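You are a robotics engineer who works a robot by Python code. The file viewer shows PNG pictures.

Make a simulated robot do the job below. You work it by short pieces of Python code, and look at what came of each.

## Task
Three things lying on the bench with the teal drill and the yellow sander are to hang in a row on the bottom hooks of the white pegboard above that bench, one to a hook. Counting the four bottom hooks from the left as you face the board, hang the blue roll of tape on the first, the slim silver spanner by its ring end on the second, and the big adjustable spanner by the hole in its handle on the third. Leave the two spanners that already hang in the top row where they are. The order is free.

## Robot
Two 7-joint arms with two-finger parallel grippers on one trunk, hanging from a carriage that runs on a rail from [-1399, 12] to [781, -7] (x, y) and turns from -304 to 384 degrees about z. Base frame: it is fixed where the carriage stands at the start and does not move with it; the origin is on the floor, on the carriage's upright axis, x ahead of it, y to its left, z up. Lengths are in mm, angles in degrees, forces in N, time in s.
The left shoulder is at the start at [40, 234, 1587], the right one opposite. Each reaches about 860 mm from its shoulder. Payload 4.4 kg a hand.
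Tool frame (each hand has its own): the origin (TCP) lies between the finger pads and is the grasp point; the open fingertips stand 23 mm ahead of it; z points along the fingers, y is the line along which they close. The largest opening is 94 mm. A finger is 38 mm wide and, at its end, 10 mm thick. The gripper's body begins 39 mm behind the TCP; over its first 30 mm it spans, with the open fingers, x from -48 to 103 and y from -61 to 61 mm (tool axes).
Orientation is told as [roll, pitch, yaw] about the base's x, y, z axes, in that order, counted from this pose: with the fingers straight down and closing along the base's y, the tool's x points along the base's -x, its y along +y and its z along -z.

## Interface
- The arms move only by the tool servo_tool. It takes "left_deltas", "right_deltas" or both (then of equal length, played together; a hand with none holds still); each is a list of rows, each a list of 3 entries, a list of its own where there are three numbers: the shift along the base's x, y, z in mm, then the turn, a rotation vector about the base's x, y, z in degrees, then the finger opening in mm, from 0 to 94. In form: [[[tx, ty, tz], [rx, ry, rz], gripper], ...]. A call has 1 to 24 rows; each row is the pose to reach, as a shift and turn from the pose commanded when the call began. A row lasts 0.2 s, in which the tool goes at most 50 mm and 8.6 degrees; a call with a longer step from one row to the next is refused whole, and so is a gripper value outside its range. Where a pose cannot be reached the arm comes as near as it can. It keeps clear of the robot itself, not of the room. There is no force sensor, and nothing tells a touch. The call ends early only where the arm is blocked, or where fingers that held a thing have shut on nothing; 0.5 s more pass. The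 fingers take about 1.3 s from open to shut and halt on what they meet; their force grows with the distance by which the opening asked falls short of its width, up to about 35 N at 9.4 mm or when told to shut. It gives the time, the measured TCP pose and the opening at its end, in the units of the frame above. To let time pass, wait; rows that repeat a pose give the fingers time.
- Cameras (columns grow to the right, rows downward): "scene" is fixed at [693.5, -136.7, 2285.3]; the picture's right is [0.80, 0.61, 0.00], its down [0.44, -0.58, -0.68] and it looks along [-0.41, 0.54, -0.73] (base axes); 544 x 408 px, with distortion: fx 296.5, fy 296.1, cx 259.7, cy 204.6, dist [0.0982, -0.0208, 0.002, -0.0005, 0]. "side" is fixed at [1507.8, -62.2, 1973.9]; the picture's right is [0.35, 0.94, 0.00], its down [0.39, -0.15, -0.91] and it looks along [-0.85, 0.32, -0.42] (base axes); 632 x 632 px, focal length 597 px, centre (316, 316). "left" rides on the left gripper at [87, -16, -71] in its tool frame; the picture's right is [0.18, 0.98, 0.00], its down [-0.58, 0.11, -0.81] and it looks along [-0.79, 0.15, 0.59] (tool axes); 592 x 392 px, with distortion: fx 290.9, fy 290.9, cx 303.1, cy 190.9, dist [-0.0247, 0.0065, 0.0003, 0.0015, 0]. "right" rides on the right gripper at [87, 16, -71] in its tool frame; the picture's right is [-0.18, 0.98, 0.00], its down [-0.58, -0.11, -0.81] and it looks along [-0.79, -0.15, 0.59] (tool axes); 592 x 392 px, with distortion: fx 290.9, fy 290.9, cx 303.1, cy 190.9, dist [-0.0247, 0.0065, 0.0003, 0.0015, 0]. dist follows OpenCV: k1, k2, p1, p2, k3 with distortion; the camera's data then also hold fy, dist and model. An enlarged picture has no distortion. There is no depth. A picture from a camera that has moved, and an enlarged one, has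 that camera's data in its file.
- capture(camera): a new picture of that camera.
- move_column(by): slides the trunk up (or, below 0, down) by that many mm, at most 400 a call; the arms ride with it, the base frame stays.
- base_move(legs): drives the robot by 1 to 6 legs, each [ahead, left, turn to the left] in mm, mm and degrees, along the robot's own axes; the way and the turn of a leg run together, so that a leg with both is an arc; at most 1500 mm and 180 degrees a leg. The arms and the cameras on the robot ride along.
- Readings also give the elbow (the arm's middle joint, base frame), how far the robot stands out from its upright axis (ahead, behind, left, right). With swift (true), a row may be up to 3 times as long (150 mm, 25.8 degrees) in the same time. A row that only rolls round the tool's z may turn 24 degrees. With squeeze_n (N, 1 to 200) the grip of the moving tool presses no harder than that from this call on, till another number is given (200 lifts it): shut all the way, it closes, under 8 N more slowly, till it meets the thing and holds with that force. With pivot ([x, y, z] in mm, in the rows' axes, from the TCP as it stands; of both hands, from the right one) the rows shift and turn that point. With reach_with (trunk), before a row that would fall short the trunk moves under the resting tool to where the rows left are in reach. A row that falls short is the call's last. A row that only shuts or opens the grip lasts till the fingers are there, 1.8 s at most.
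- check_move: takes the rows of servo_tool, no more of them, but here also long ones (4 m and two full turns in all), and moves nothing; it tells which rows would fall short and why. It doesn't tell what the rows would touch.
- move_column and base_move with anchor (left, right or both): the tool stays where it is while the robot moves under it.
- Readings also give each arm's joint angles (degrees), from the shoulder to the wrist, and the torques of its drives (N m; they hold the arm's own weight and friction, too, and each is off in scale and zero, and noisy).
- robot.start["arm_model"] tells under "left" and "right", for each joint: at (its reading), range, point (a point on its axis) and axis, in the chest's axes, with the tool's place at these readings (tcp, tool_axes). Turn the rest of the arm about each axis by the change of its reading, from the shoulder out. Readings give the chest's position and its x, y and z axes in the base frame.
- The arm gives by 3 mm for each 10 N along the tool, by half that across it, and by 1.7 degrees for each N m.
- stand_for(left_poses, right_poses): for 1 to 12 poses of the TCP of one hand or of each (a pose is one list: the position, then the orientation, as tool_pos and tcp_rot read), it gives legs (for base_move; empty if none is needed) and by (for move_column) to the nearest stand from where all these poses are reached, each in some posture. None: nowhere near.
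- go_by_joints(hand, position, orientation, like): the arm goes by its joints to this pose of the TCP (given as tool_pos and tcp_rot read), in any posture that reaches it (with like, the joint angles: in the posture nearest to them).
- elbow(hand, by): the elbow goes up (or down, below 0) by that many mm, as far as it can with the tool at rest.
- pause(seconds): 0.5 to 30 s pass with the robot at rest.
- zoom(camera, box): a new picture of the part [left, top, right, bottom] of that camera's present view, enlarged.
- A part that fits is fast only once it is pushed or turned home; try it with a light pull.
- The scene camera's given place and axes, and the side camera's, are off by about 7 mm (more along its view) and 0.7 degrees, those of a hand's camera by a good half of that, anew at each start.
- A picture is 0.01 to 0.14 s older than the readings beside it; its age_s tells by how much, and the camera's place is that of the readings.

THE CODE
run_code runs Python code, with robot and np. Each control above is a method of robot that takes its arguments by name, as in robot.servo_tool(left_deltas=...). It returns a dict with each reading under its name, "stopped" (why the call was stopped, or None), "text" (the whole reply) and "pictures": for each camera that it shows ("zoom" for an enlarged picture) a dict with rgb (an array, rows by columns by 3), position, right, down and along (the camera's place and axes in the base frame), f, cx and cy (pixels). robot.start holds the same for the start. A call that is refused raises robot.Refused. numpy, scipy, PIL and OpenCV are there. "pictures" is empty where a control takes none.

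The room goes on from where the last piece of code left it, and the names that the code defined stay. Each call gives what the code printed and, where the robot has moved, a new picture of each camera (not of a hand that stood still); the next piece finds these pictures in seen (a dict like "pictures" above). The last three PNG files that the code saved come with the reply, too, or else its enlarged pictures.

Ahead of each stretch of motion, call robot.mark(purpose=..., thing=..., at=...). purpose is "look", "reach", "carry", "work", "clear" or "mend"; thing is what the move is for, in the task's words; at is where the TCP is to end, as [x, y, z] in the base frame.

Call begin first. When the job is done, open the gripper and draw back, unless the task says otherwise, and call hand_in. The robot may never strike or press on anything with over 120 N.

Request:
begin()

```text
The code runs in /workdir/runs/start0.
time_s: 0.0
left_tool_pos: [207.8, 318.1, 1814.5]
left_tcp_rot: [0.0, 0.0, 0.0]
left_finger_gap: 94.3
left_joint angles: [18.4, 129.7, 34.0, 114.8, -27.3, 110.7, -136.3]
left_joint torques: [1.21, 8.02, 1.15, -5.86, 0.1, 0.12, 0.02]
left_elbow: [-13.6, 512.7, 1835.0]
right_tool_pos: [378.6, 32.5, 1792.1]
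right_tcp_rot: [0.0, -0.1, 0.0]
right_finger_gap: 93.9
right_joint angles: [126.9, 8.7, -74.8, 82.9, 126.4, -111.6, 86.5]
right_joint torques: [15.39, 3.04, 8.64, -2.53, 0.08, -0.04, 0.35]
right_elbow: [336.0, -260.4, 1819.7]
trunk travel left (down, up): [-724.0, 46.0]
robot x, y, heading: [-2.1, 2.0, 0.1]
stands out: [434.0, 94.0, 596.0, 333.0]
chest position: [-0.2, 0.5, 1586.2]
chest axes: [[1.0, 0.0, 0.0], [0.0, 1.0, 0.0], [0.0, 0.0, 1.0]]
at 0 s; pictures: scene, right, left, side
```

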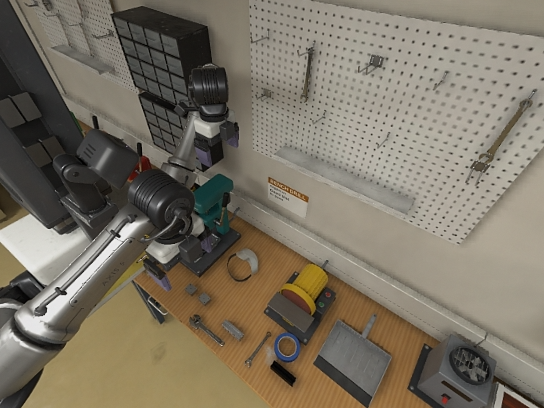

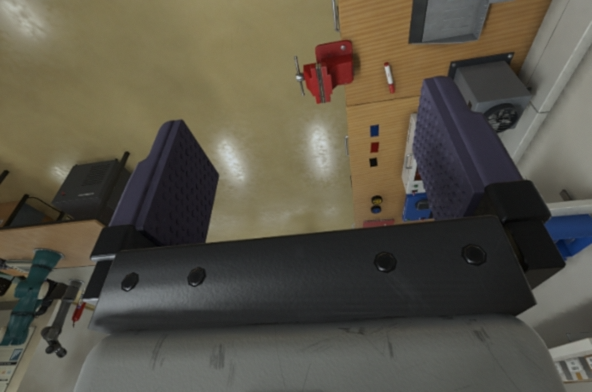

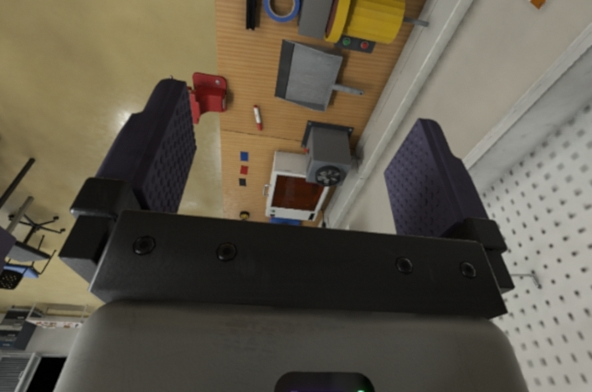

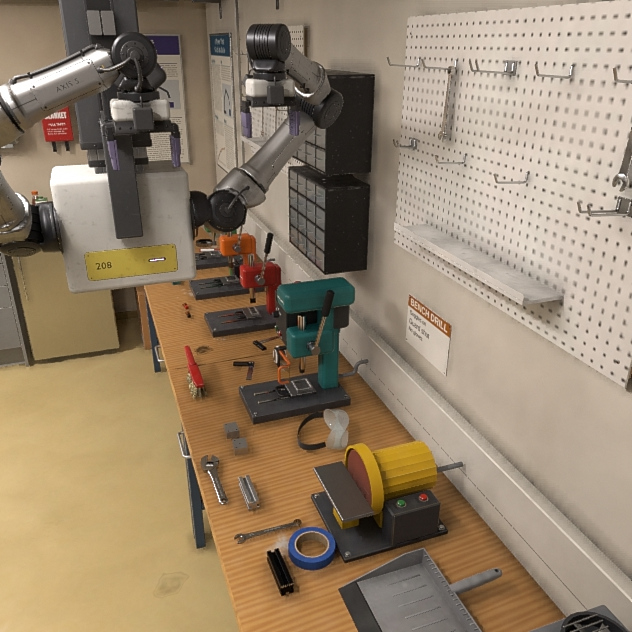

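```python
import json
from PIL import Image
s=robot.start
print(s.keys())
print(s['text'])
print(s['arm_model'])
for k,p in s['pictures'].items():
    print(k,{a:(b if a!='rgb' else b.shape) for a,b in p.items()})
def save(p,name):
    Image.fromarray(p['rgb']).save(name)
Z={}
def zoom(cam,box,name):
    r=robot.zoom(camera=cam,box=box)
    p=r['pictures']['zoom']
    Z[name]=p
    save(p,name+'.png')
    print(name,p['rgb'].shape,{a:b for a,b in p.items() if a!='rgb'})
    return p
zoom('side',[180,420,380,620],'s_items')
zoom('scene',[170,270,320,400],'c_items')
zoom('side',[372,20,632,280],'s_board')
```

```text
dict_keys(['stopped', 'text', 'time_s', 'left_tool_pos', 'left_tcp_rot', 'left_finger_gap', 'left_joint angles', 'left_joint torques', 'left_elbow', 'right_tool_pos', 'right_tcp_rot', 'right_finger_gap', 'right_joint angles', 'right_joint torques', 'right_elbow', 'trunk travel left (down, up)', 'robot x, y, heading', 'stands out', 'chest position', 'chest axes', 'pictures', 'arm_model'])
time_s: 0.0
left_tool_pos: [207.8, 318.1, 1814.5]
left_tcp_rot: [0.0, 0.0, 0.0]
left_finger_gap: 94.3
left_joint angles: [18.4, 129.7, 34.0, 114.8, -27.3, 110.7, -136.3]
left_joint torques: [1.21, 8.02, 1.15, -5.86, 0.1, 0.12, 0.02]
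left_elbow: [-13.6, 512.7, 1835.0]
right_tool_pos: [378.6, 32.5, 1792.1]
right_tcp_rot: [0.0, -0.1, 0.0]
right_finger_gap: 93.9
right_joint angles: [126.9, 8.7, -74.8, 82.9, 126.4, -111.6, 86.5]
right_joint torques: [15.39, 3.04, 8.64, -2.53, 0.08, -0.04, 0.35]
right_elbow: [336.0, -260.4, 1819.7]
trunk travel left (down, up): [-724.0, 46.0]
robot x, y, heading: [-2.1, 2.0, 0.1]
stands out: [434.0, 94.0, 596.0, 333.0]
chest position: [-0.2, 0.5, 1586.2]
chest axes: [[1.0, 0.0, 0.0], [0.0, 1.0, 0.0], [0.0, 0.0, 1.0]]
{'left': {'at': [18.38, 129.68, 33.96, 114.84, -27.33, 110.65, -136.25], 'range': [[-66.0, 170.0], [-23.0, 147.0], [-147.0, 147.0], [2.0, 144.0], [-164.0, 164.0], [-115.0, 115.0], [-172.0, 172.0]], 'point': [[40.0, 161.4, 0.0], [40.0, 234.4, 0.0], [17.4, 320.8, 68.1], [-15.0, 511.4, 247.9], [58.2, 461.2, 310.7], [207.8, 318.0, 388.8], [207.8, 318.0, 333.8]], 'axis': [[0.0, -1.0, 0.0], [0.949, 0.0, 0.3153], [0.2013, -0.7696, -0.606], [0.7313, 0.5297, -0.4297], [-0.6759, 0.6469, -0.353], [0.6915, 0.7224, -0.0002], [-0.0001, 0.0003, 1.0]], 'slides': [False, False, False, False, False, False, False], 'tcp': [207.8, 317.9, 226.8], 'tool_axes': [[-1.0, 0.0, -0.0001], [0.0, 1.0, -0.0003], [0.0001, -0.0003, -1.0]]}, 'right': {'at': [126.88, 8.73, -74.79, 82.91, 126.4, -111.63, 86.46], 'range': [[-66.0, 170.0], [-23.0, 147.0], [-147.0, 147.0], [2.0, 144.0], [-164.0, 164.0], [-115.0, 115.0], [-172.0, 172.0]], 'point': [[40.0, -161.4, 0.0], [40.0, -234.3, 0.0], [128.8, -251.4, 66.7], [334.8, -261.3, 231.5], [365.5, -173.1, 287.1], [378.3, 32.3, 368.7], [378.3, 32.3, 313.7]], 'axis': [[0.0, -1.0, 0.0], [0.6001, 0.0, -0.7999], [0.7907, -0.1517, 0.5932], [-0.6109, -0.2592, 0.748], [0.0577, 0.9278, 0.3686], [0.9981, -0.0622, 0.0003], [0.0003, 0.0, -1.0]], 'slides': [False,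 False, False, False, False, False, False], 'tcp': [378.4, 32.3, 206.7], 'tool_axes': [[-1.0, 0.0004, -0.0003], [0.0004, 1.0, 0.0], [0.0003, 0.0, -1.0]]}}
scene {'position': array([ 693.5, -136.7, 2285.3]), 'right': array([0.7956, 0.6058, 0.    ]), 'down': array([ 0.4416, -0.58  , -0.6845]), 'along': array([-0.4147,  0.5446, -0.729 ]), 'f': 296.5, 'cx': 259.7, 'cy': 204.6, 'fy': 296.1, 'dist': array([ 0.0982, -0.0208,  0.002 , -0.0005,  0.    ]), 'model': 'radial', 'age_s': 0.051, 'rgb': (408, 544, 3)}
right {'position': array([ 292. ,   47.9, 1864.8]), 'right': array([1.838e-01, 9.829e-01, 9.000e-04]), 'down': array([ 0.581 , -0.1093,  0.8066]), 'along': array([ 0.793 , -0.1476, -0.5911]), 'f': 290.9, 'cx': 303.1, 'cy': 190.9, 'fy': 290.9, 'dist': array([-0.0247,  0.0065,  0.0003,  0.0015,  0.    ]), 'model': 'radial', 'age_s': 0.038, 'rgb': (392, 592, 3)}
left {'position': array([ 119.5,  301.3, 1884. ]), 'right': array([-0.1848,  0.9828, -0.0012]), 'down': array([0.5815, 0.1104, 0.806 ]), 'along': array([ 0.7923,  0.1484, -0.5919]), 'f': 290.9, 'cx': 303.1, 'cy': 190.9, 'fy': 290.9, 'dist': array([-0.0247,  0.0065,  0.0003,  0.0015,  0.    ]), 'model': 'radial', 'age_s': 0.028, 'rgb': (392, 592, 3)}
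side {'position': array([1507.8,  -62.2, 1973.9]), 'right': array([0.3517, 0.9361, 0.    ]), 'down': array([ 0.3889, -0.1461, -0.9096]), 'along': array([-0.8515,  0.3199, -0.4154]), 'f': 596.7, 'cx': 316.0, 'cy': 316.0, 'age_s': 0.038, 'rgb': (632, 632, 3)}
s_items (632, 632, 3) {'position': array([1507.8,  -62.2, 1973.9]), 'right': array([0.3517, 0.9361, 0.    ]), 'down': array([ 0.3889, -0.1461, -0.9096]), 'along': array([-0.8515,  0.3199, -0.4154]), 'f': 1885.5, 'cx': 429.8, 'cy': -328.6, 'age_s': 0.038}
c_items (410, 544, 3) {'position': array([ 693.5, -136.7, 2285.3]), 'right': array([0.7956, 0.6058, 0.    ]), 'down': array([ 0.4416, -0.58  , -0.6845]), 'along': array([-0.4147,  0.5446, -0.729 ]), 'f': 982.8, 'cx': 319.5, 'cy': -213.9, 'age_s': 0.051}
s_board (632, 632, 3) {'position': array([1507.8,  -62.2, 1973.9]), 'right': array([0.3517, 0.9361, 0.    ]), 'down': array([ 0.3889, -0.1461, -0.9096]), 'along': array([-0.8515,  0.3199, -0.4154]), 'f': 1450.4, 'cx': -136.1, 'cy': 719.5, 'age_s': 0.038}
at 0 s; pictures: s_items.png, c_items.png, s_board.png
```

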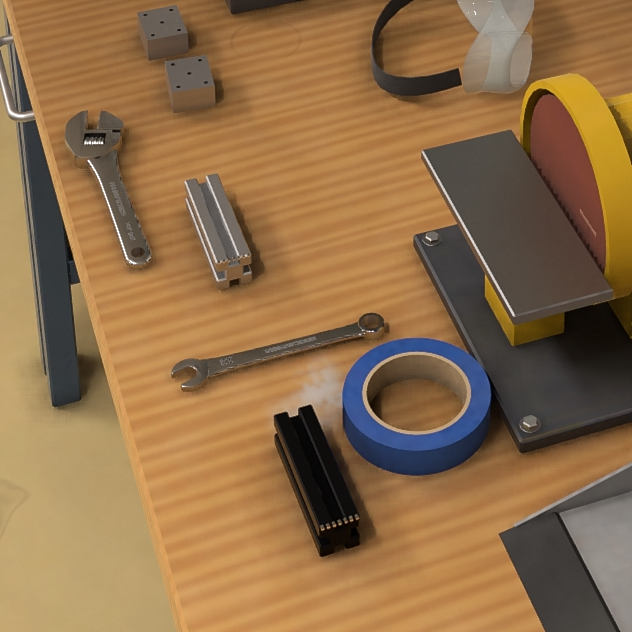

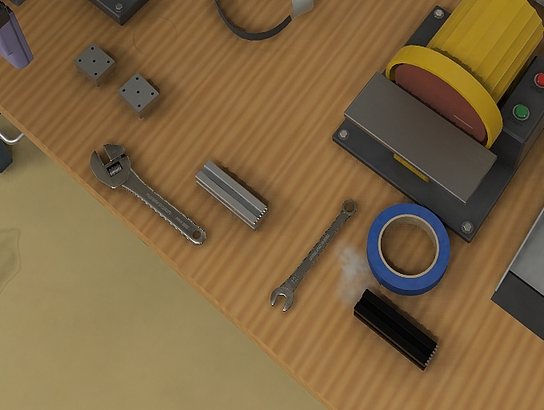

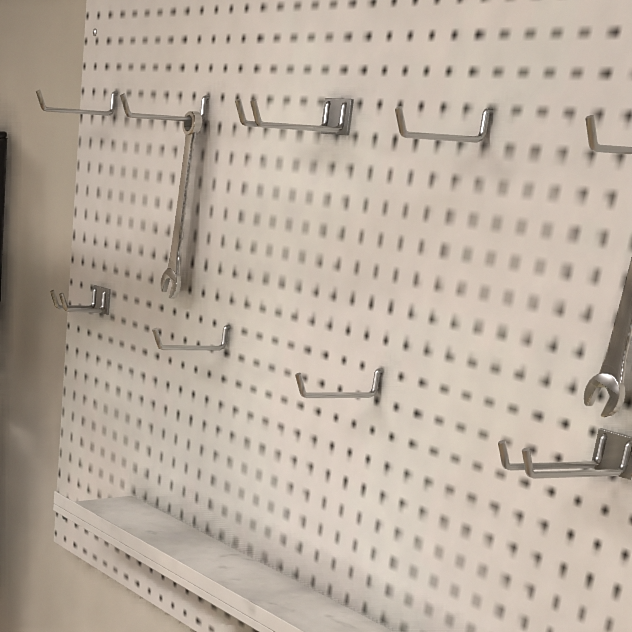

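```python
zoom('side',[380,115,440,175],'s_h1')
zoom('side',[420,130,480,190],'s_h2')
zoom('side',[482,148,542,208],'s_h3')
```

```text
s_h1 (632, 632, 3) {'position': array([1507.8,  -62.2, 1973.9]), 'right': array([0.3517, 0.9361, 0.    ]), 'down': array([ 0.3889, -0.1461, -0.9096]), 'along': array([-0.8515,  0.3199, -0.4154]), 'f': 6285.1, 'cx': -674.1, 'cy': 2117.2, 'age_s': 0.038}
s_h2 (632, 632, 3) {'position': array([1507.8,  -62.2, 1973.9]), 'right': array([0.3517, 0.9361, 0.    ]), 'down': array([ 0.3889, -0.1461, -0.9096]), 'along': array([-0.8515,  0.3199, -0.4154]), 'f': 6285.1, 'cx': -1095.5, 'cy': 1959.2, 'age_s': 0.038}
s_h3 (632, 632, 3) {'position': array([1507.8,  -62.2, 1973.9]), 'right': array([0.3517, 0.9361, 0.    ]), 'down': array([ 0.3889, -0.1461, -0.9096]), 'along': array([-0.8515,  0.3199, -0.4154]), 'f': 6285.1, 'cx': -1748.5, 'cy': 1769.6, 'age_s': 0.038}
at 0 s; pictures: s_h1.png, s_h2.png, s_h3.png
```

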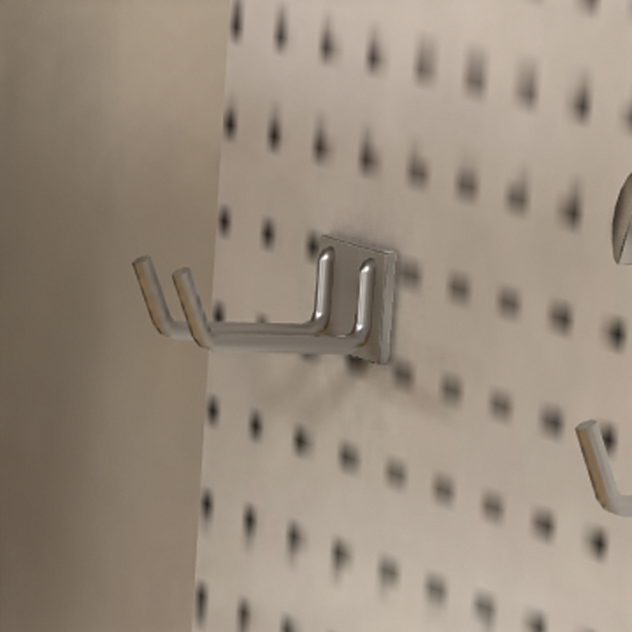

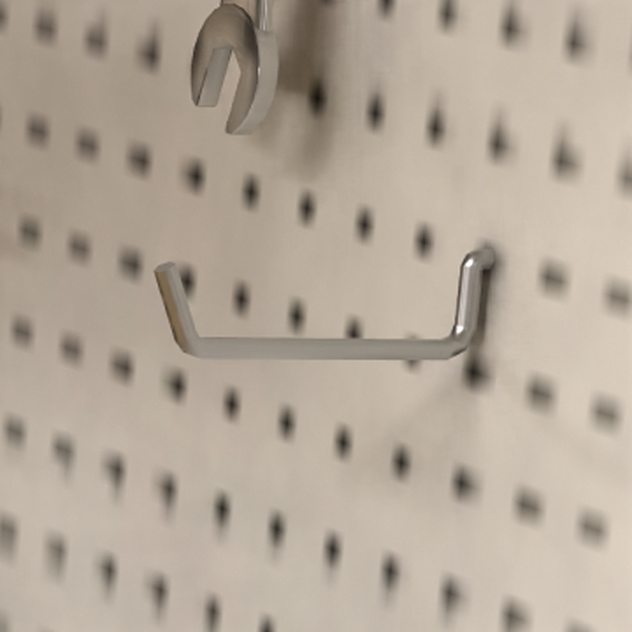

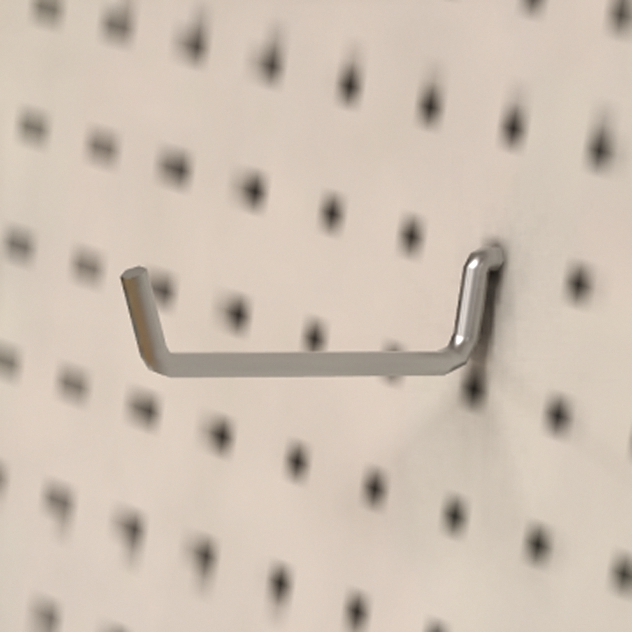

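```python
zoom('scene',[240,75,292,114],'c_h1')
zoom('scene',[292,98,344,137],'c_h2')
zoom('scene',[358,120,410,159],'c_h3')
```

```text
c_h1 (410, 544, 3) {'position': array([ 693.5, -136.7, 2285.3]), 'right': array([0.7956, 0.6058, 0.    ]), 'down': array([ 0.4416, -0.58  , -0.6845]), 'along': array([-0.4147,  0.5446, -0.729 ]), 'f': 3128.6, 'cx': 205.8, 'cy': 1354.2, 'age_s': 0.051}
c_h2 (410, 544, 3) {'position': array([ 693.5, -136.7, 2285.3]), 'right': array([0.7956, 0.6058, 0.    ]), 'down': array([ 0.4416, -0.58  , -0.6845]), 'along': array([-0.4147,  0.5446, -0.729 ]), 'f': 3138.3, 'cx': -338.4, 'cy': 1118.1, 'age_s': 0.051}
c_h3 (410, 544, 3) {'position': array([ 693.5, -136.7, 2285.3]), 'right': array([0.7956, 0.6058, 0.    ]), 'down': array([ 0.4416, -0.58  , -0.6845]), 'along': array([-0.4147,  0.5446, -0.729 ]), 'f': 3137.7, 'cx': -1016.9, 'cy': 882.9, 'age_s': 0.051}
at 0 s; pictures: c_h1.png, c_h2.png, c_h3.png
```

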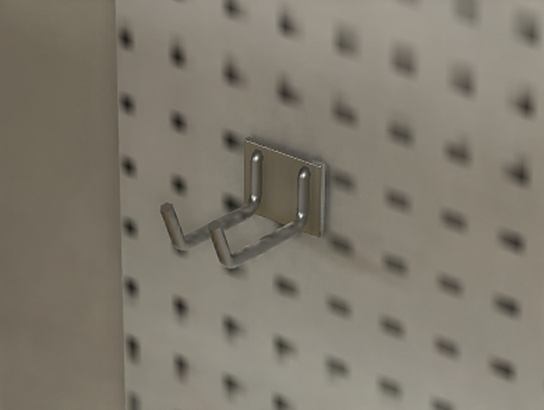

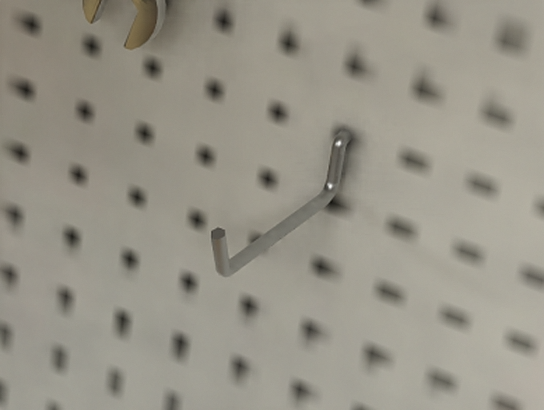

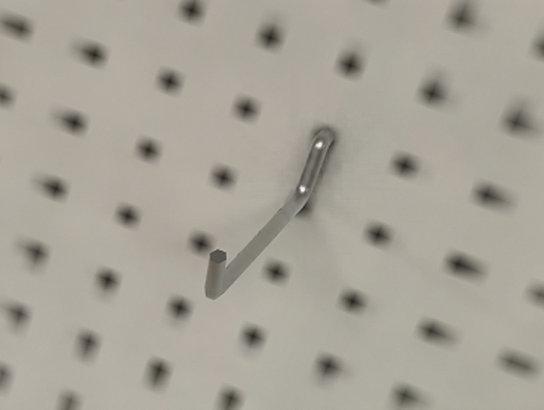

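```python
import cv2
np.set_printoptions(precision=2,suppress=True,linewidth=160)
def ray(p,u,v):
    f=p['f'];fy=p.get('fy',f)
    if 'dist' in p and p['dist'] is not None:
        K=np.array([[f,0,p['cx']],[0,fy,p['cy']],[0,0,1.]])
        x,y=cv2.undistortPoints(np.array([[[u,v]]],float),K,np.array(p['dist'],float))[0,0]
    else:
        x=(u-p['cx'])/f;y=(v-p['cy'])/fy
    d=np.array(p['along'])+x*np.array(p['right'])+y*np.array(p['down'])
    return np.array(p['position'],float),d/np.linalg.norm(d)
def tri(*obs):
    A=np.zeros((3,3));b=np.zeros(3);rs=[]
    for p,u,v in obs:
        if isinstance(p,str):p=Z[p]
        o,d=ray(p,u,v);M=np.eye(3)-np.outer(d,d);A+=M;b+=M@o;rs.append((o,M))
    X=np.linalg.solve(A,b)
    return X,[round(float(np.linalg.norm(M@(X-o))),1) for o,M in rs]
def proj(p,X):
    if isinstance(p,str):p=Z[p]
    d=np.array(X,float)-p['position']
    x=d@p['right']/(d@p['along']);y=d@p['down']/(d@p['along'])
    if 'dist' in p:
        k1,k2,p1,p2,k3=p['dist'];r2=x*x+y*y;k=1+k1*r2+k2*r2*r2+k3*r2**3
        x,y=x*k+2*p1*x*y+p2*(r2+2*x*x),y*k+p1*(r2+2*y*y)+2*p2*x*y
    return np.array([p['cx']+p['f']*x,p['cy']+p.get('fy',p['f'])*y])
def onplane(p,u,v,axis,val):
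    if isinstance(p,str):p=Z[p]
    o,d=ray(p,u,v);return o+d*(val-o[axis])/d[axis]
M={
'h1_tipL':[('s_h1',141,260),('c_h1',167,207)],
'h1_tipR':[('s_h1',181,271),('c_h1',215,226)],
'h1_bendL':[('s_h1',167,331),('c_h1',181,247)],
'h1_bendR':[('s_h1',205,341),('c_h1',228,264)],
'h1_rootL':[('s_h1',320,326),('c_h1',254,205)],
'h1_rootR':[('s_h1',360,342),('c_h1',301,224)],
'h2_tip':[('s_h2',165,267),('c_h2',218,233)],
'h2_bend':[('s_h2',190,348),('c_h2',224,271)],
'h2_root':[('s_h2',459,347),('c_h2',330,193)],
'h2_top':[('s_h2',471,260),('c_h2',340,141)],
'h3_tip':[('s_h3',134,273),('c_h3',217,256)],
'h3_bend':[('s_h3',158,365),('c_h3',213,293)],
'h3_root':[('s_h3',457,359),('c_h3',301,197)],
'h3_top':[('s_h3',477,261),('c_h3',320,143)],
}
for k,o in M.items(): print(k,*tri(*o))
zoom('side',[190,445,255,510],'s_adj')
zoom('side',[228,495,308,575],'s_slim')
zoom('side',[280,515,345,580],'s_tape')
```

```text
h1_tipL [  22.78  719.85 1738.11] [1.0, 1.0]
h1_tipR [  45.43  719.27 1738.25] [0.7, 0.7]
h1_bendL [  23.09  728.01 1719.71] [0.6, 0.6]
h1_bendR [  45.63  727.06 1720.51] [0.6, 0.6]
h1_rootL [  23.99  772.18 1718.73] [0.6, 0.6]
h1_rootR [  46.25  771.75 1718.02] [0.7, 0.7]
h2_tip [ 288.63  691.49 1739.91] [1.0, 1.0]
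h2_bend [ 288.83  699.47 1722.03] [1.1, 1.1]
h2_root [ 290.39  768.47 1718.53] [1.5, 1.5]
h2_top [ 290.35  769.35 1737.59] [1.6, 1.6]
h3_tip [ 518.65  687.75 1740.43] [1.4, 1.4]
h3_bend [ 519.38  695.4  1722.93] [1.5, 1.5]
h3_root [ 520.57  763.99 1719.51] [1.9, 1.9]
h3_top [ 520.08  765.71 1738.  ] [1.9, 1.9]
s_adj (632, 632, 3) {'position': array([1507.8,  -62.2, 1973.9]), 'right': array([0.35, 0.94, 0.  ]), 'down': array([ 0.39, -0.15, -0.91]), 'along': array([-0.85,  0.32, -0.42]), 'f': 5801.6, 'cx': 1225.1, 'cy': -1254.3, 'age_s': 0.038}
s_slim (632, 632, 3) {'position': array([1507.8,  -62.2, 1973.9]), 'right': array([0.35, 0.94, 0.  ]), 'down': array([ 0.39, -0.15, -0.91]), 'along': array([-0.85,  0.32, -0.42]), 'f': 4713.8, 'cx': 695.2, 'cy': -1414.1, 'age_s': 0.038}
s_tape (632, 632, 3) {'position': array([1507.8,  -62.2, 1973.9]), 'right': array([0.35, 0.94, 0.  ]), 'down': array([ 0.39, -0.15, -0.91]), 'along': array([-0.85,  0.32, -0.42]), 'f': 5801.6, 'cx': 350.0, 'cy': -1934.9, 'age_s': 0.038}
at 0 s; pictures: s_adj.png, s_slim.png, s_tape.png
```

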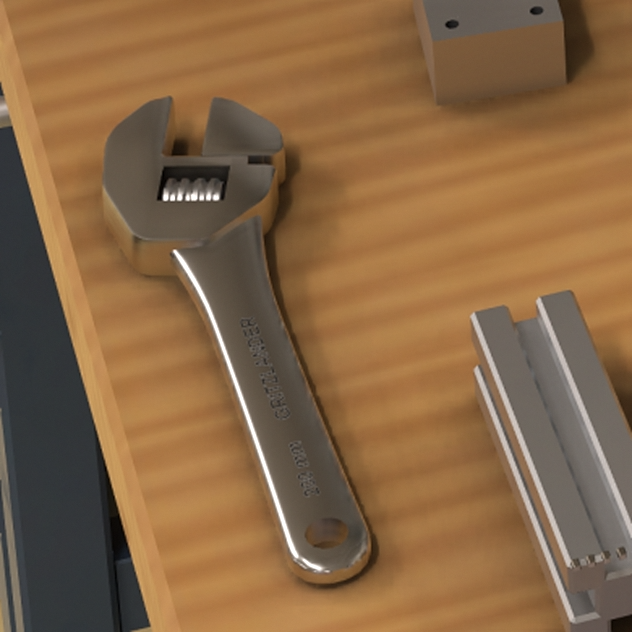

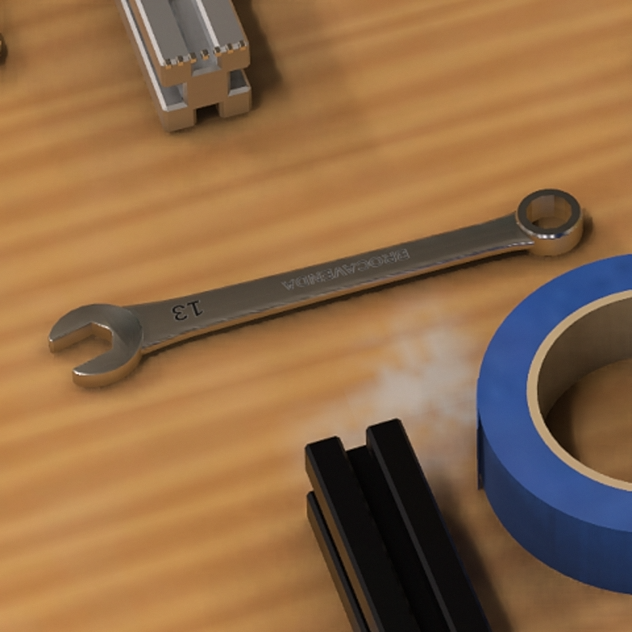

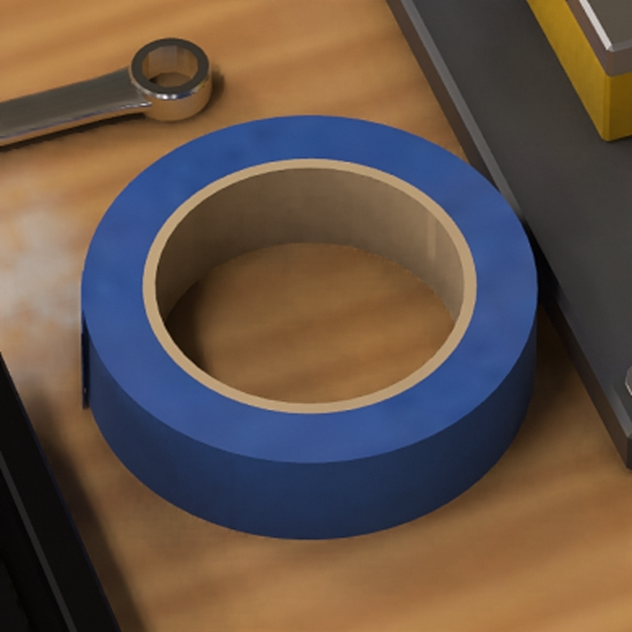

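```python
zoom('scene',[180,308,236,350],'c_adj')
zoom('scene',[230,328,286,370],'c_slim')
zoom('scene',[260,327,316,369],'c_tape')
```

```text
c_adj (410, 544, 3) {'position': array([ 693.5, -136.7, 2285.3]), 'right': array([0.8 , 0.61, 0.  ]), 'down': array([ 0.44, -0.58, -0.68]), 'along': array([-0.41,  0.54, -0.73]), 'f': 2930.3, 'cx': 772.0, 'cy': -998.5, 'age_s': 0.051}
c_slim (410, 544, 3) {'position': array([ 693.5, -136.7, 2285.3]), 'right': array([0.8 , 0.61, 0.  ]), 'down': array([ 0.44, -0.58, -0.68]), 'along': array([-0.41,  0.54, -0.73]), 'f': 2934.6, 'cx': 288.0, 'cy': -1190.7, 'age_s': 0.051}
c_tape (410, 544, 3) {'position': array([ 693.5, -136.7, 2285.3]), 'right': array([0.8 , 0.61, 0.  ]), 'down': array([ 0.44, -0.58, -0.68]), 'along': array([-0.41,  0.54, -0.73]), 'f': 2938.8, 'cx': -3.2, 'cy': -1182.0, 'age_s': 0.051}
at 0 s; pictures: c_adj.png, c_slim.png, c_tape.png
```

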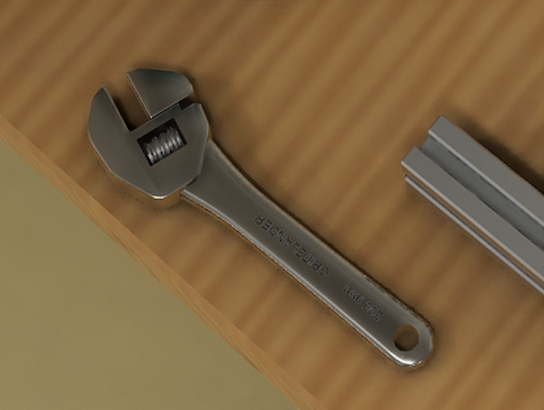

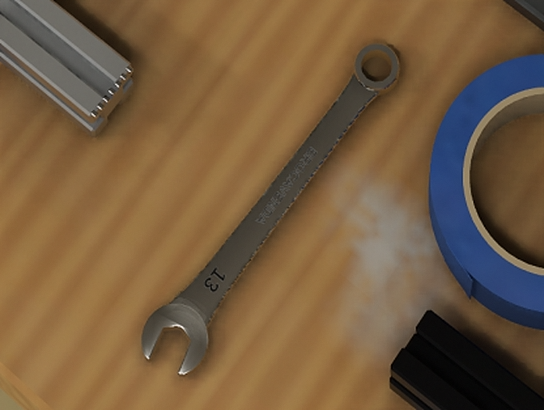

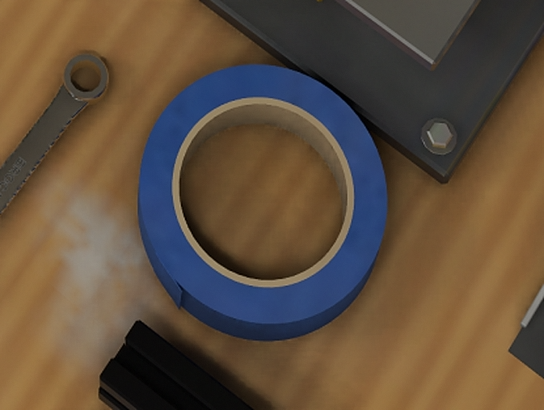

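```python
M2={
'adj_hole':[('s_adj',326,532),('c_adj',406,338)],
'adj_jaw1':[('s_adj',171,97),('c_adj',104,86)],
'adj_jaw2':[('s_adj',214,98),('c_adj',128,72)],
'adj_win1':[('s_adj',161,166),('c_adj',136,139)],
'adj_win2':[('s_adj',230,165),('c_adj',174,118)],
'adj_neckL':[('s_adj',173,251),('c_adj',181,191)],
'slim_ring':[('s_slim',549,211),('c_slim',377,65)],
'slim_jaw1':[('s_slim',50,343),('c_slim',146,357)],
'slim_jaw2':[('s_slim',73,373),('c_slim',181,372)],
'slim_13':[('s_slim',187,311),('c_slim',215,279)],
'tape_c':[('s_tape',310,285),('c_tape',263,192)],
'blk_c1':[('s_slim',306,444),('c_slim',391,361)],
'blk_c2':[('s_slim',400,419),('c_slim',429,310)],
'alu_c1':[('s_adj',472,313),('c_adj',402,162)],
'alu_c2':[('s_adj',571,290),('c_adj',442,115)],
'bolt':[('s_items',529,423),('c_tape',438,134)],
'sandbase':[('s_items',522,444),('c_tape',445,176)],
'sandtab1':[('s_items',516,317),('c_items',468,201)],
'sandtab2':[('s_items',422,152),('c_items',346,113)],
'sandtab3':[('s_items',612,293),('c_items',497,156)],
}
P={}
for k,o in {**M,**M2}.items():
    P[k]=tri(*o)[0]
for k,o in M2.items(): print(k,*tri(*o))
zt=P['tape_c'][2]
for nm,uv in dict(outL=(82,285),outR=(538,285),inL=(156,285),inR=(463,285),outT=(310,115),outB=(310,463),inT=(310,168),inB=(310,403)).items():
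    X=onplane('s_tape',*uv,2,zt);print(nm,X,np.linalg.norm(X-P['tape_c']))
zoom('side',[372,170,632,430],'s_shelf')
zoom('scene',[230,60,500,262],'c_shelf')
zoom('side',[0,0,400,400],'s_robot')
```

```text
adj_hole [271.41 140.61 880.  ] [1.4, 1.4]
adj_jaw1 [ 76.93 137.69 885.54] [1.0, 1.0]
adj_jaw2 [ 80.79 149.81 884.67] [1.0, 1.0]
adj_win1 [108.12 128.68 885.63] [0.9, 0.9]
adj_win2 [115.49 147.28 886.08] [1.3, 1.3]
adj_neckL [141.01 125.2  880.42] [1.0, 1.0]
slim_ring [416.46 297.03 881.27] [1.2, 1.2]
slim_jaw1 [408.23 136.15 874.29] [1.8, 1.8]
slim_jaw2 [424.74 139.92 876.48] [1.3, 1.3]
slim_13 [413.17 178.87 877.2 ] [1.5, 1.5]
tape_c [513.23 299.54 896.65] [1.6, 1.6]
blk_c1 [498.82 193.5  899.88] [1.0, 1.0]
blk_c2 [500.1  221.07 900.38] [2.0, 2.0]
alu_c1 [222.31 194.57 900.69] [1.2, 1.2]
alu_c2 [222.28 222.98 900.44] [1.2, 1.2]
bolt [561.97 370.95 888.36] [0.6, 0.6]
sandbase [573.7  359.76 882.81] [1.3, 1.3]
sandtab1 [555.86 361.67 988.64] [0.0, 0.0]
sandtab2 [359.37 362.47 987.82] [0.1, 0.1]
sandtab3 [555.45 437.79 985.53] [0.4, 0.4]
outL [493.35 249.29 896.65] 54.03947496112313
outR [532.35 353.11 896.65] 56.88181940707117
inL [499.68 266.14 896.65] 36.04580999545216
inR [525.94 336.04 896.65] 38.644522064378336
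outT [460.2  320.61 896.65] 57.06815839302187
outB [564.18 282.29 896.65] 53.789742040508976
inT [477.01 314.41 896.65] 39.150726006558436
inB [547.29 288.51 896.65] 35.795530050124114
s_shelf (632, 632, 3) {'position': array([1507.8,  -62.2, 1973.9]), 'right': array([0.35, 0.94, 0.  ]), 'down': array([ 0.39, -0.15, -0.91]), 'along': array([-0.85,  0.32, -0.42]), 'f': 1450.4, 'cx': -136.1, 'cy': 354.9, 'age_s': 0.038}
c_shelf (410, 544, 3) {'position': array([ 693.5, -136.7, 2285.3]), 'right': array([0.8 , 0.61, 0.  ]), 'down': array([ 0.44, -0.58, -0.68]), 'along': array([-0.41,  0.54, -0.73]), 'f': 609.8, 'cx': 67.2, 'cy': 292.1, 'age_s': 0.051}
s_robot (632, 632, 3) {'position': array([1507.8,  -62.2, 1973.9]), 'right': array([0.35, 0.94, 0.  ]), 'down': array([ 0.39, -0.15, -0.91]), 'along': array([-0.85,  0.32, -0.42]), 'f': 942.8, 'cx': 499.3, 'cy': 499.3, 'age_s': 0.038}
at 0 s; pictures: s_shelf.png, c_shelf.png, s_robot.png
```

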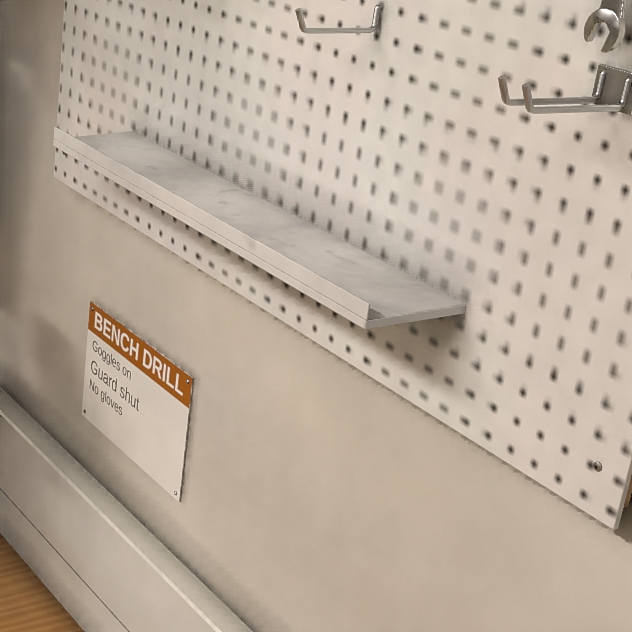

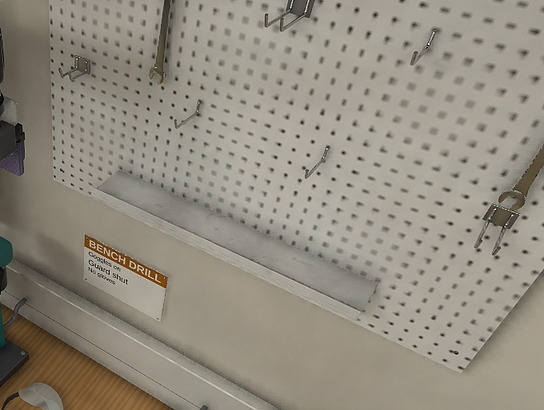

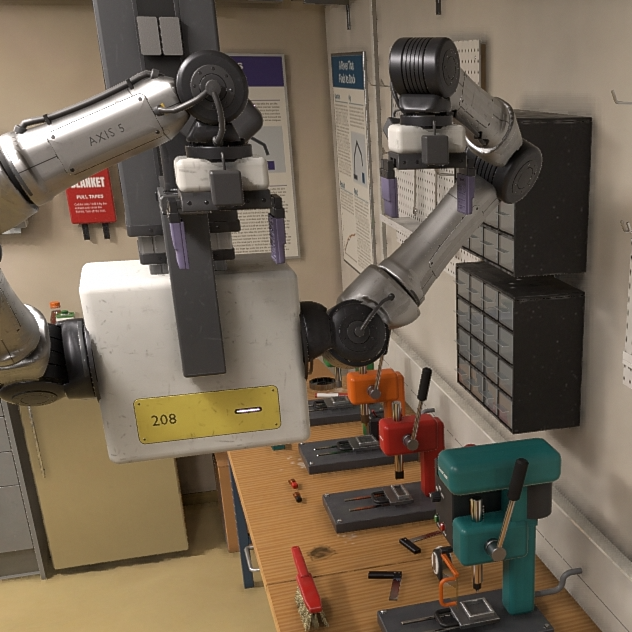

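```python
from scipy.spatial.transform import Rotation as Rot, Slerp
from scipy.optimize import least_squares
S0=robot.start['pictures']
Z['side0']=S0['side'];Z['scene0']=S0['scene'];Z['left0']=S0['left'];Z['right0']=S0['right']
for k,o in {
'shelfL':[('s_shelf',54,128),('c_shelf',94,188)],
'shelfR':[('s_shelf',369,303),('c_shelf',364,313)],
'shelfRb':[('s_shelf',467,305),('c_shelf',378,281)],
'boardBR':[('s_shelf',617,528),('c_shelf',463,373)],
'boardBL':[('s_shelf',54,180),('c_shelf',54,180)],
'topspanner':[('s_h2',236,133),('c_h2',131,48)],
'cabTR':[('side0',374,74),('scene0',208,26)],
'cabTF':[('side0',329,74),('scene0',178,39)],
'drilltop':[('side0',350,285),('scene0',231,181)],
}.items(): print(k,*tri(*o))
AM=robot.start['arm_model']
def fk(hand,q,full=False):
    m=AM[hand];R=np.eye(3);t=np.zeros(3);pts=[]
    for i in range(7):
        a=np.array(m['axis'][i]);a/=np.linalg.norm(a);p=np.array(m['point'][i])
        pts.append(R@p+t)
        Ri=Rot.from_rotvec(a*np.radians(q[i]-m['at'][i])).as_matrix()
        t=R@(p-Ri@p)+t;R=R@Ri
    T=R@np.array(m['tcp'])+t;A=R@np.array(m['tool_axes']).T
    return (T,A,np.array(pts)) if full else (T,A)
R0=np.diag([-1.,1,-1])
def Rx(a):return Rot.from_euler('x',a,degrees=True).as_matrix()
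def Ry(a):return Rot.from_euler('y',a,degrees=True).as_matrix()
def Rz(a):return Rot.from_euler('z',a,degrees=True).as_matrix()
def rpy2R(r):return Rot.from_euler('xyz',r,degrees=True).as_matrix()@R0
def R2rpy(R):return Rot.from_matrix(R@R0.T).as_euler('xyz',degrees=True)
def Rdown(yaw):return Rz(yaw)@R0
def Rtilt(t):return Rx(t)@Rdown(90)
Rtape=np.array([[1,0,0],[0,0,-1],[0,1,0.]]).T
poses=[('slim',[415,235,893],Rdown(89)),('thr2',[289,630,1750],Rtilt(24)),('hang2',[289,715,1655],Rtilt(90)),
('adj',[205,140,893],Rdown(0)),('thr3',[519,625,1750],Rtilt(24)),('hang3',[519,712,1650],Rtilt(90)),
('tape',[480,267,897],Rdown(135)),('hang1',[35,745,1645],Rtape)]
r=robot.stand_for(right_poses=[list(p)+list(R2rpy(R)) for n,p,R in poses]);print(r['text'])
r=robot.stand_for(left_poses=[list(p)+list(R2rpy(R)) for n,p,R in poses]);print(r['text'])
r=robot.check_move(right_deltas=[[[0,-200,-300],[0,0,0],50],[[-150,-340,-900],[0,0,0],50]]);print(r)
```

```text
shelfL [ 143.23  672.21 1544.57] [1.5, 1.5]
shelfR [ 681.15  663.49 1548.77] [1.4, 1.4]
shelfRb [ 674.7   768.39 1530.61] [3.2, 3.2]
boardBR [ 860.23  759.56 1429.67] [1.6, 1.6]
boardBL [ -42.65  776.76 1419.  ] [2.1, 2.1]
topspanner [ 216.9   751.8  1755.49] [1.0, 1.0]
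cabTR [-274.3   798.56 1890.54] [2.1, 2.1]
cabTF [-275.37  646.32 1888.39] [3.8, 3.8]
drilltop [ -87.84  652.   1284.54] [0.8, 0.8]
solution.py:74: UserWarning: Gimbal lock detected. Setting third angle to zero since it is not possible to uniquely determine all angles.
legs: [[68.3, -0.6, 0.0], [0.0, 0.0, 90.0]]
by: 0.0
legs: [[233.7, -2.1, 0.0]]
by: 0.0
{'stopped': None, 'text': 'every row is in reach', 'every row is in reach': '', 'pictures': {}}
at 0 s; pictures: scene, side
```

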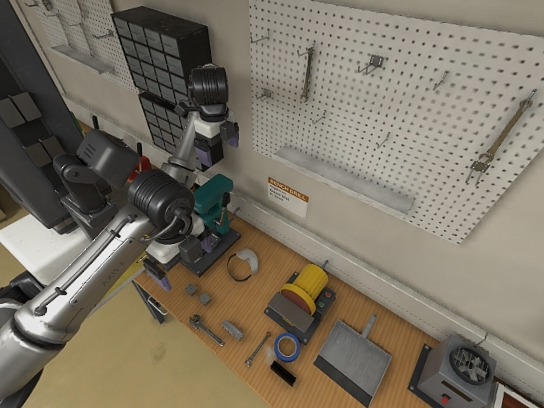

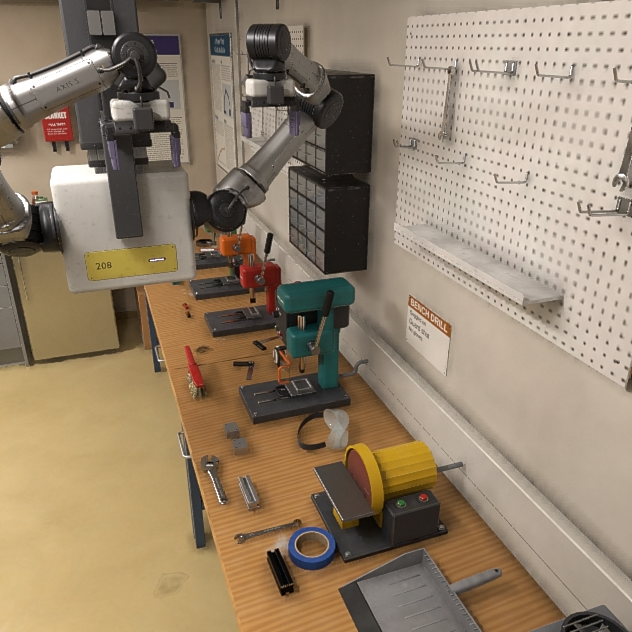

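```python
import warnings;warnings.filterwarnings('ignore')
def ik(hand,p,R,q0,wmid=0.02,wprev=0.1):
    rg=np.array(AM[hand]['range']);mid=rg.mean(1);half=(rg[:,1]-rg[:,0])/2
    def res(q):
        T,A=fk(hand,q)
        return np.r_[(T-p),Rot.from_matrix(A@R.T).as_rotvec()*300,wprev*(q-q0),wmid*100*((q-mid)/half)**3]
    s=least_squares(res,np.clip(q0,rg[:,0]+.1,rg[:,1]-.1),bounds=(rg[:,0],rg[:,1]),max_nfev=30)
    return s.x,np.linalg.norm(s.fun[:6])
seq=[('s',None,None),('slim',[415,235,893],Rdown(89)),('up',[380,330,1300],Rdown(90)),('thr2',[289,630,1750],Rtilt(24)),('hang2',[289,700,1660],Rtilt(85)),
('mid',[280,420,1400],Rz(-20)@Rtilt(50)),('adj',[205,140,893],Rdown(0)),('up',[400,350,1300],Rdown(50)),('thr3',[519,625,1750],Rtilt(24)),('hang3',[519,700,1660],Rtilt(85)),
('mid',[500,420,1400],Rz(10)@Rtilt(50)),('tape',[480,267,897],Rdown(135)),('pre1',[35,600,1700],Rtape),('hang1',[35,745,1690],Rtape)]
def sim(x0,zc,hd=90):
    C=np.array([x0,0,zc]);H=Rz(hd)
    q=np.array(robot.start['right_joint angles']);T,A=fk('right',q);p0=C+H@T;Ra=H@A
    for n,p,R in seq[1:]:
        sl=Slerp([0,1],Rot.from_matrix([Ra,R]));e=0
        for t in np.linspace(0,1,7)[1:]:
            q,er=ik('right',H.T@(p0+(np.array(p)-p0)*t-C),H.T@sl(t).as_matrix(),q);e=max(e,er)
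        p0=np.array(p);Ra=R
        print(n,np.round(q),round(e,1),'elbow',np.round(C+H@fk('right',q,True)[2][3]))
for x0,zc in [(70,1586),(70,1500)]:
    print(x0,zc);sim(x0,zc)
```

```text
70 1586
slim [  38.   45. -121.   80.   31.  -29.   85.] 0.2 elbow [ 548.  205. 1352.]
up [  78.   73. -102.  136.   70.  -76.   66.] 0.1 elbow [ 654.  174. 1550.]
thr2 [118.  31. -85.  70.  91. -98.  39.] 0.1 elbow [ 469.  337. 1747.]
hang2 [ 97.  43. -86.  98.  18. -57.  77.] 0.1 elbow [ 538.  332. 1624.]
mid [  77.   48.  -95.  143.   27. -108.  108.] 0.1 elbow [ 564.  304. 1523.]
adj [  8.  30. -87.  88.  12. -59. 171.] 0.1 elbow [ 463.   92. 1249.]
up [ 50.  73. -69. 132.  70. -84.  97.] 0.1 elbow [ 655.  150. 1508.]
thr3 [ 109.   45.  -64.   58.   75. -107.   11.] 0.2 elbow [ 547.  306. 1692.]
hang3 [ 76.  59. -55.  87.  38. -36.  39.] 0.1 elbow [ 614.  250. 1553.]
mid [ 53.  98. -72. 132.  41. -32.  53.] 0.1 elbow [ 679.   30. 1606.]
tape [  31.   50. -104.   73.   49.  -27.    9.] 0.2 elbow [ 573.  170. 1357.]
pre1 [ 99.  13. -81. 101.  10. -90.  -9.] 0.2 elbow [ 356.  407. 1646.]
hang1 [ 96.   5. -83.  68.   8. -64. -11.] 0.0 elbow [ 308.  413. 1633.]
70 1500
slim [  46.   55. -121.  100.   31.  -39.   84.] 0.1 elbow [ 597.  198. 1324.]
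up [ 87.  76. -95. 140.  84. -85.  65.] 0.1 elbow [ 659.  163. 1491.]
thr2 [ 126.   23.  -86.   52.   93. -103.   30.] 0.2 elbow [ 419.  330. 1710.]
hang2 [107.  41. -86.  93.  29. -57.  70.] 0.1 elbow [ 526.  330. 1589.]
mid [  95.   48.  -95.  144.   46. -107.  110.] 7.4 elbow [ 562.  313. 1523.]
adj [  9.  36. -85. 107.  12. -72. 172.] 19.3 elbow [ 501.   92. 1184.]
up [ 55.  75. -59. 135.  82. -94.  98.] 0.1 elbow [ 659.  151. 1442.]
thr3 [ 122.   33.  -70.   34.   73. -109.   -1.] 0.5 elbow [ 485.  314. 1683.]
hang3 [ 90.  57. -60.  82.  48. -41.  32.] 0.1 elbow [ 605.  265. 1516.]
mid [ 72. 100. -74. 133.  64. -43.  37.] 0.0 elbow [ 679.   11. 1518.]
tape [  38.   62. -105.   94.   44.  -36.   15.] 0.1 elbow [ 620.  159. 1334.]
pre1 [111.  12. -83.  95.  23. -86.  -9.] 0.2 elbow [ 352.  386. 1638.]
hang1 [107.   3. -85.  61.  19. -61. -15.] 0.0 elbow [ 293.  399. 1610.]
at 0 s; pictures: none, as the robot has not moved
```

```python
def zoom(cam,box,name,show=True):
    r=robot.zoom(camera=cam,box=[int(round(b)) for b in box])
    p=r['pictures']['zoom'];Z[name]=p
    if show: save(p,name+'.png')
    return p
zoom('side',[92,82,192,182],'s_rh')
zoom('side',[228,62,312,146],'s_lh')
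zoom('scene',[135,215,235,295],'c_rh')
```

```text
at 0 s; pictures: s_rh.png, s_lh.png, c_rh.png
```

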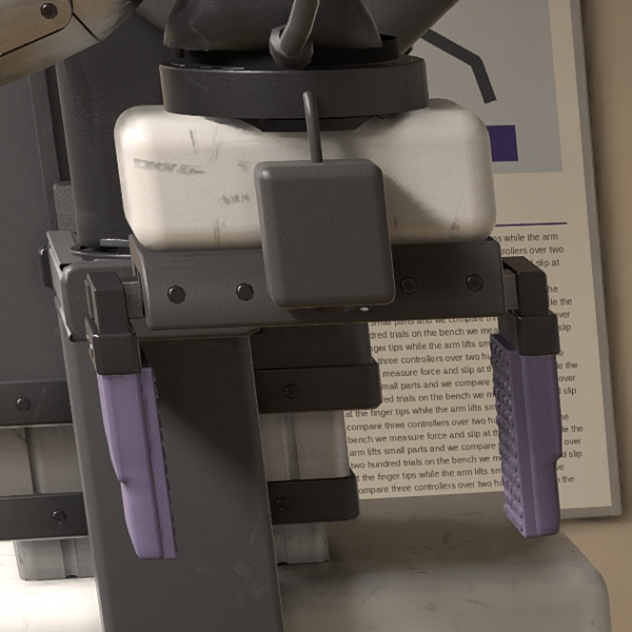

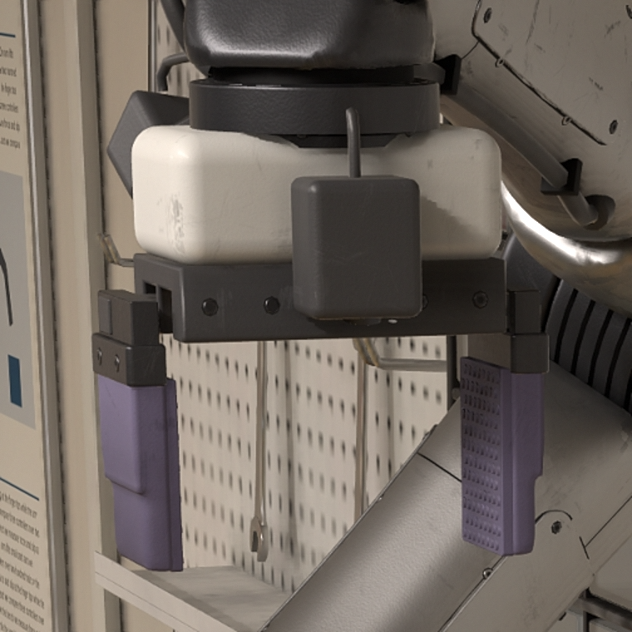

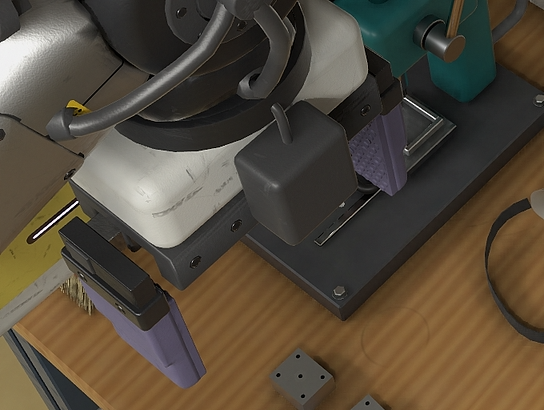

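```python
from PIL import ImageDraw
def overlay(name,pts,out=None,lines=None,r=2):
    p=Z[name];im=Image.fromarray(p['rgb']).convert('RGB');d=ImageDraw.Draw(im)
    for X in pts:
        u,v=proj(p,X);d.ellipse([u-r,v-r,u+r,v+r],outline=(0,255,0))
    for L in lines or []:
        d.line([tuple(proj(p,X)) for X in L],fill=(255,0,0),width=1)
    im.save((out or name+'_o')+'.png')
def pads(pos,R,g):
    return [[np.array(pos)+R@np.array([x,s*g/2,z]) for x,z in [(19,-23),(19,23),(-19,23),(-19,-23)]] for s in(-1,1)]
s=robot.start
Lr=pads(s['right_tool_pos'],rpy2R(s['right_tcp_rot']),94);Ll=pads(s['left_tool_pos'],rpy2R(s['left_tcp_rot']),94)
zoom('right',[80,40,560,300],'r_f0',False)
overlay('s_rh',[],lines=Lr);overlay('c_rh',[],lines=Lr);overlay('r_f0',[],lines=Lr)
```

```text
at 0 s; pictures: s_rh_o.png, c_rh_o.png, r_f0_o.png
```

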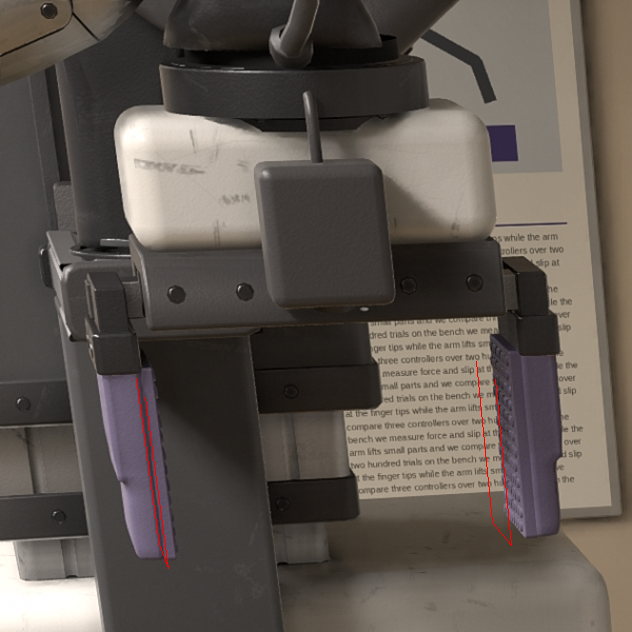

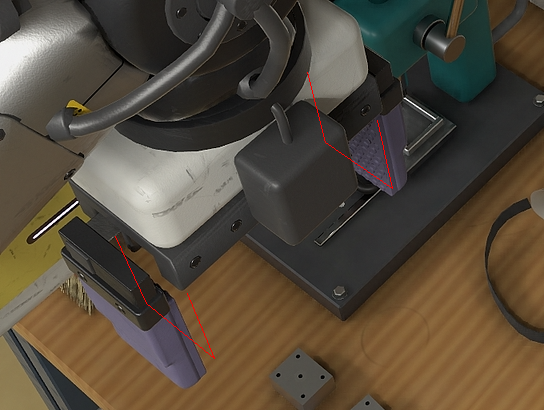

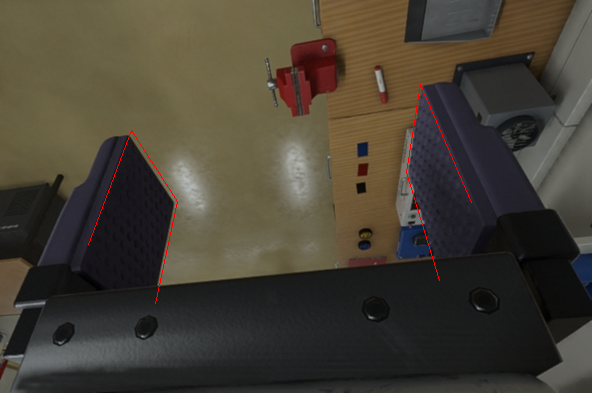

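```python
def chk_virtual(x0,hd,lst):
    H=Rz(hd);p0=np.array(s['right_tool_pos']);Ra=rpy2R(s['right_tcp_rot'])
    rows=[]
    for n,p,R in lst:
        pv=H.T@(np.array(p)-[x0,0,0]);Rv=H.T@R
        rows.append([list(map(float,pv-p0)),list(map(float,Rot.from_matrix(Rv@Ra.T).as_rotvec(degrees=True))),50])
    print(x0,hd,[n for n,_,_ in lst],robot.check_move(right_deltas=rows)['text'])
pre=('pre',[400,330,1250],Rdown(90))
for x0 in (0,70):
    chk_virtual(x0,90,[pre]+seq[1:7])
    chk_virtual(x0,90,[pre]+seq[6:12])
    chk_virtual(x0,90,[pre]+seq[11:])
print(robot.start['pictures']['right']['position'])
p=Z['right0'];Rt=rpy2R(s['right_tcp_rot']);pt=np.array(s['right_tool_pos'])
print(Rt.T@(p['position']-pt),Rt.T@p['along'])
for x in (-40,-50,-60,-70,-80):print(x,proj(p,pt+Rt@np.array([x,0,15])))
```

```text
0 90 ['pre', 'slim', 'up', 'thr2', 'hang2', 'mid', 'adj'] right hand would fall short: row 6, 7 (row 6: joint 4 at its end (1 is at the shoulder); short by 8.0 mm and 1.0 degrees; another posture of the arm reaches the last pose; with reach_with the robot looks for a place from which the rows are in reach)
0 90 ['pre', 'adj', 'up', 'thr3', 'hang3', 'mid', 'tape'] every row is in reach
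0 90 ['pre', 'tape', 'pre1', 'hang1'] every row is in reach
70 90 ['pre', 'slim', 'up', 'thr2', 'hang2', 'mid', 'adj'] every row is in reach
70 90 ['pre', 'adj', 'up', 'thr3', 'hang3', 'mid', 'tape'] every row is in reach
70 90 ['pre', 'tape', 'pre1', 'hang1'] every row is in reach
[ 292.    47.9 1864.8]
[ 86.47  15.4  -72.85] [-0.79 -0.15  0.59]
-40 [318.28 199.51]
-50 [320.83 209.52]
-60 [323.15 218.6 ]
-70 [325.25 226.87]
-80 [327.18 234.43]
at 0 s; pictures: scene, side
```

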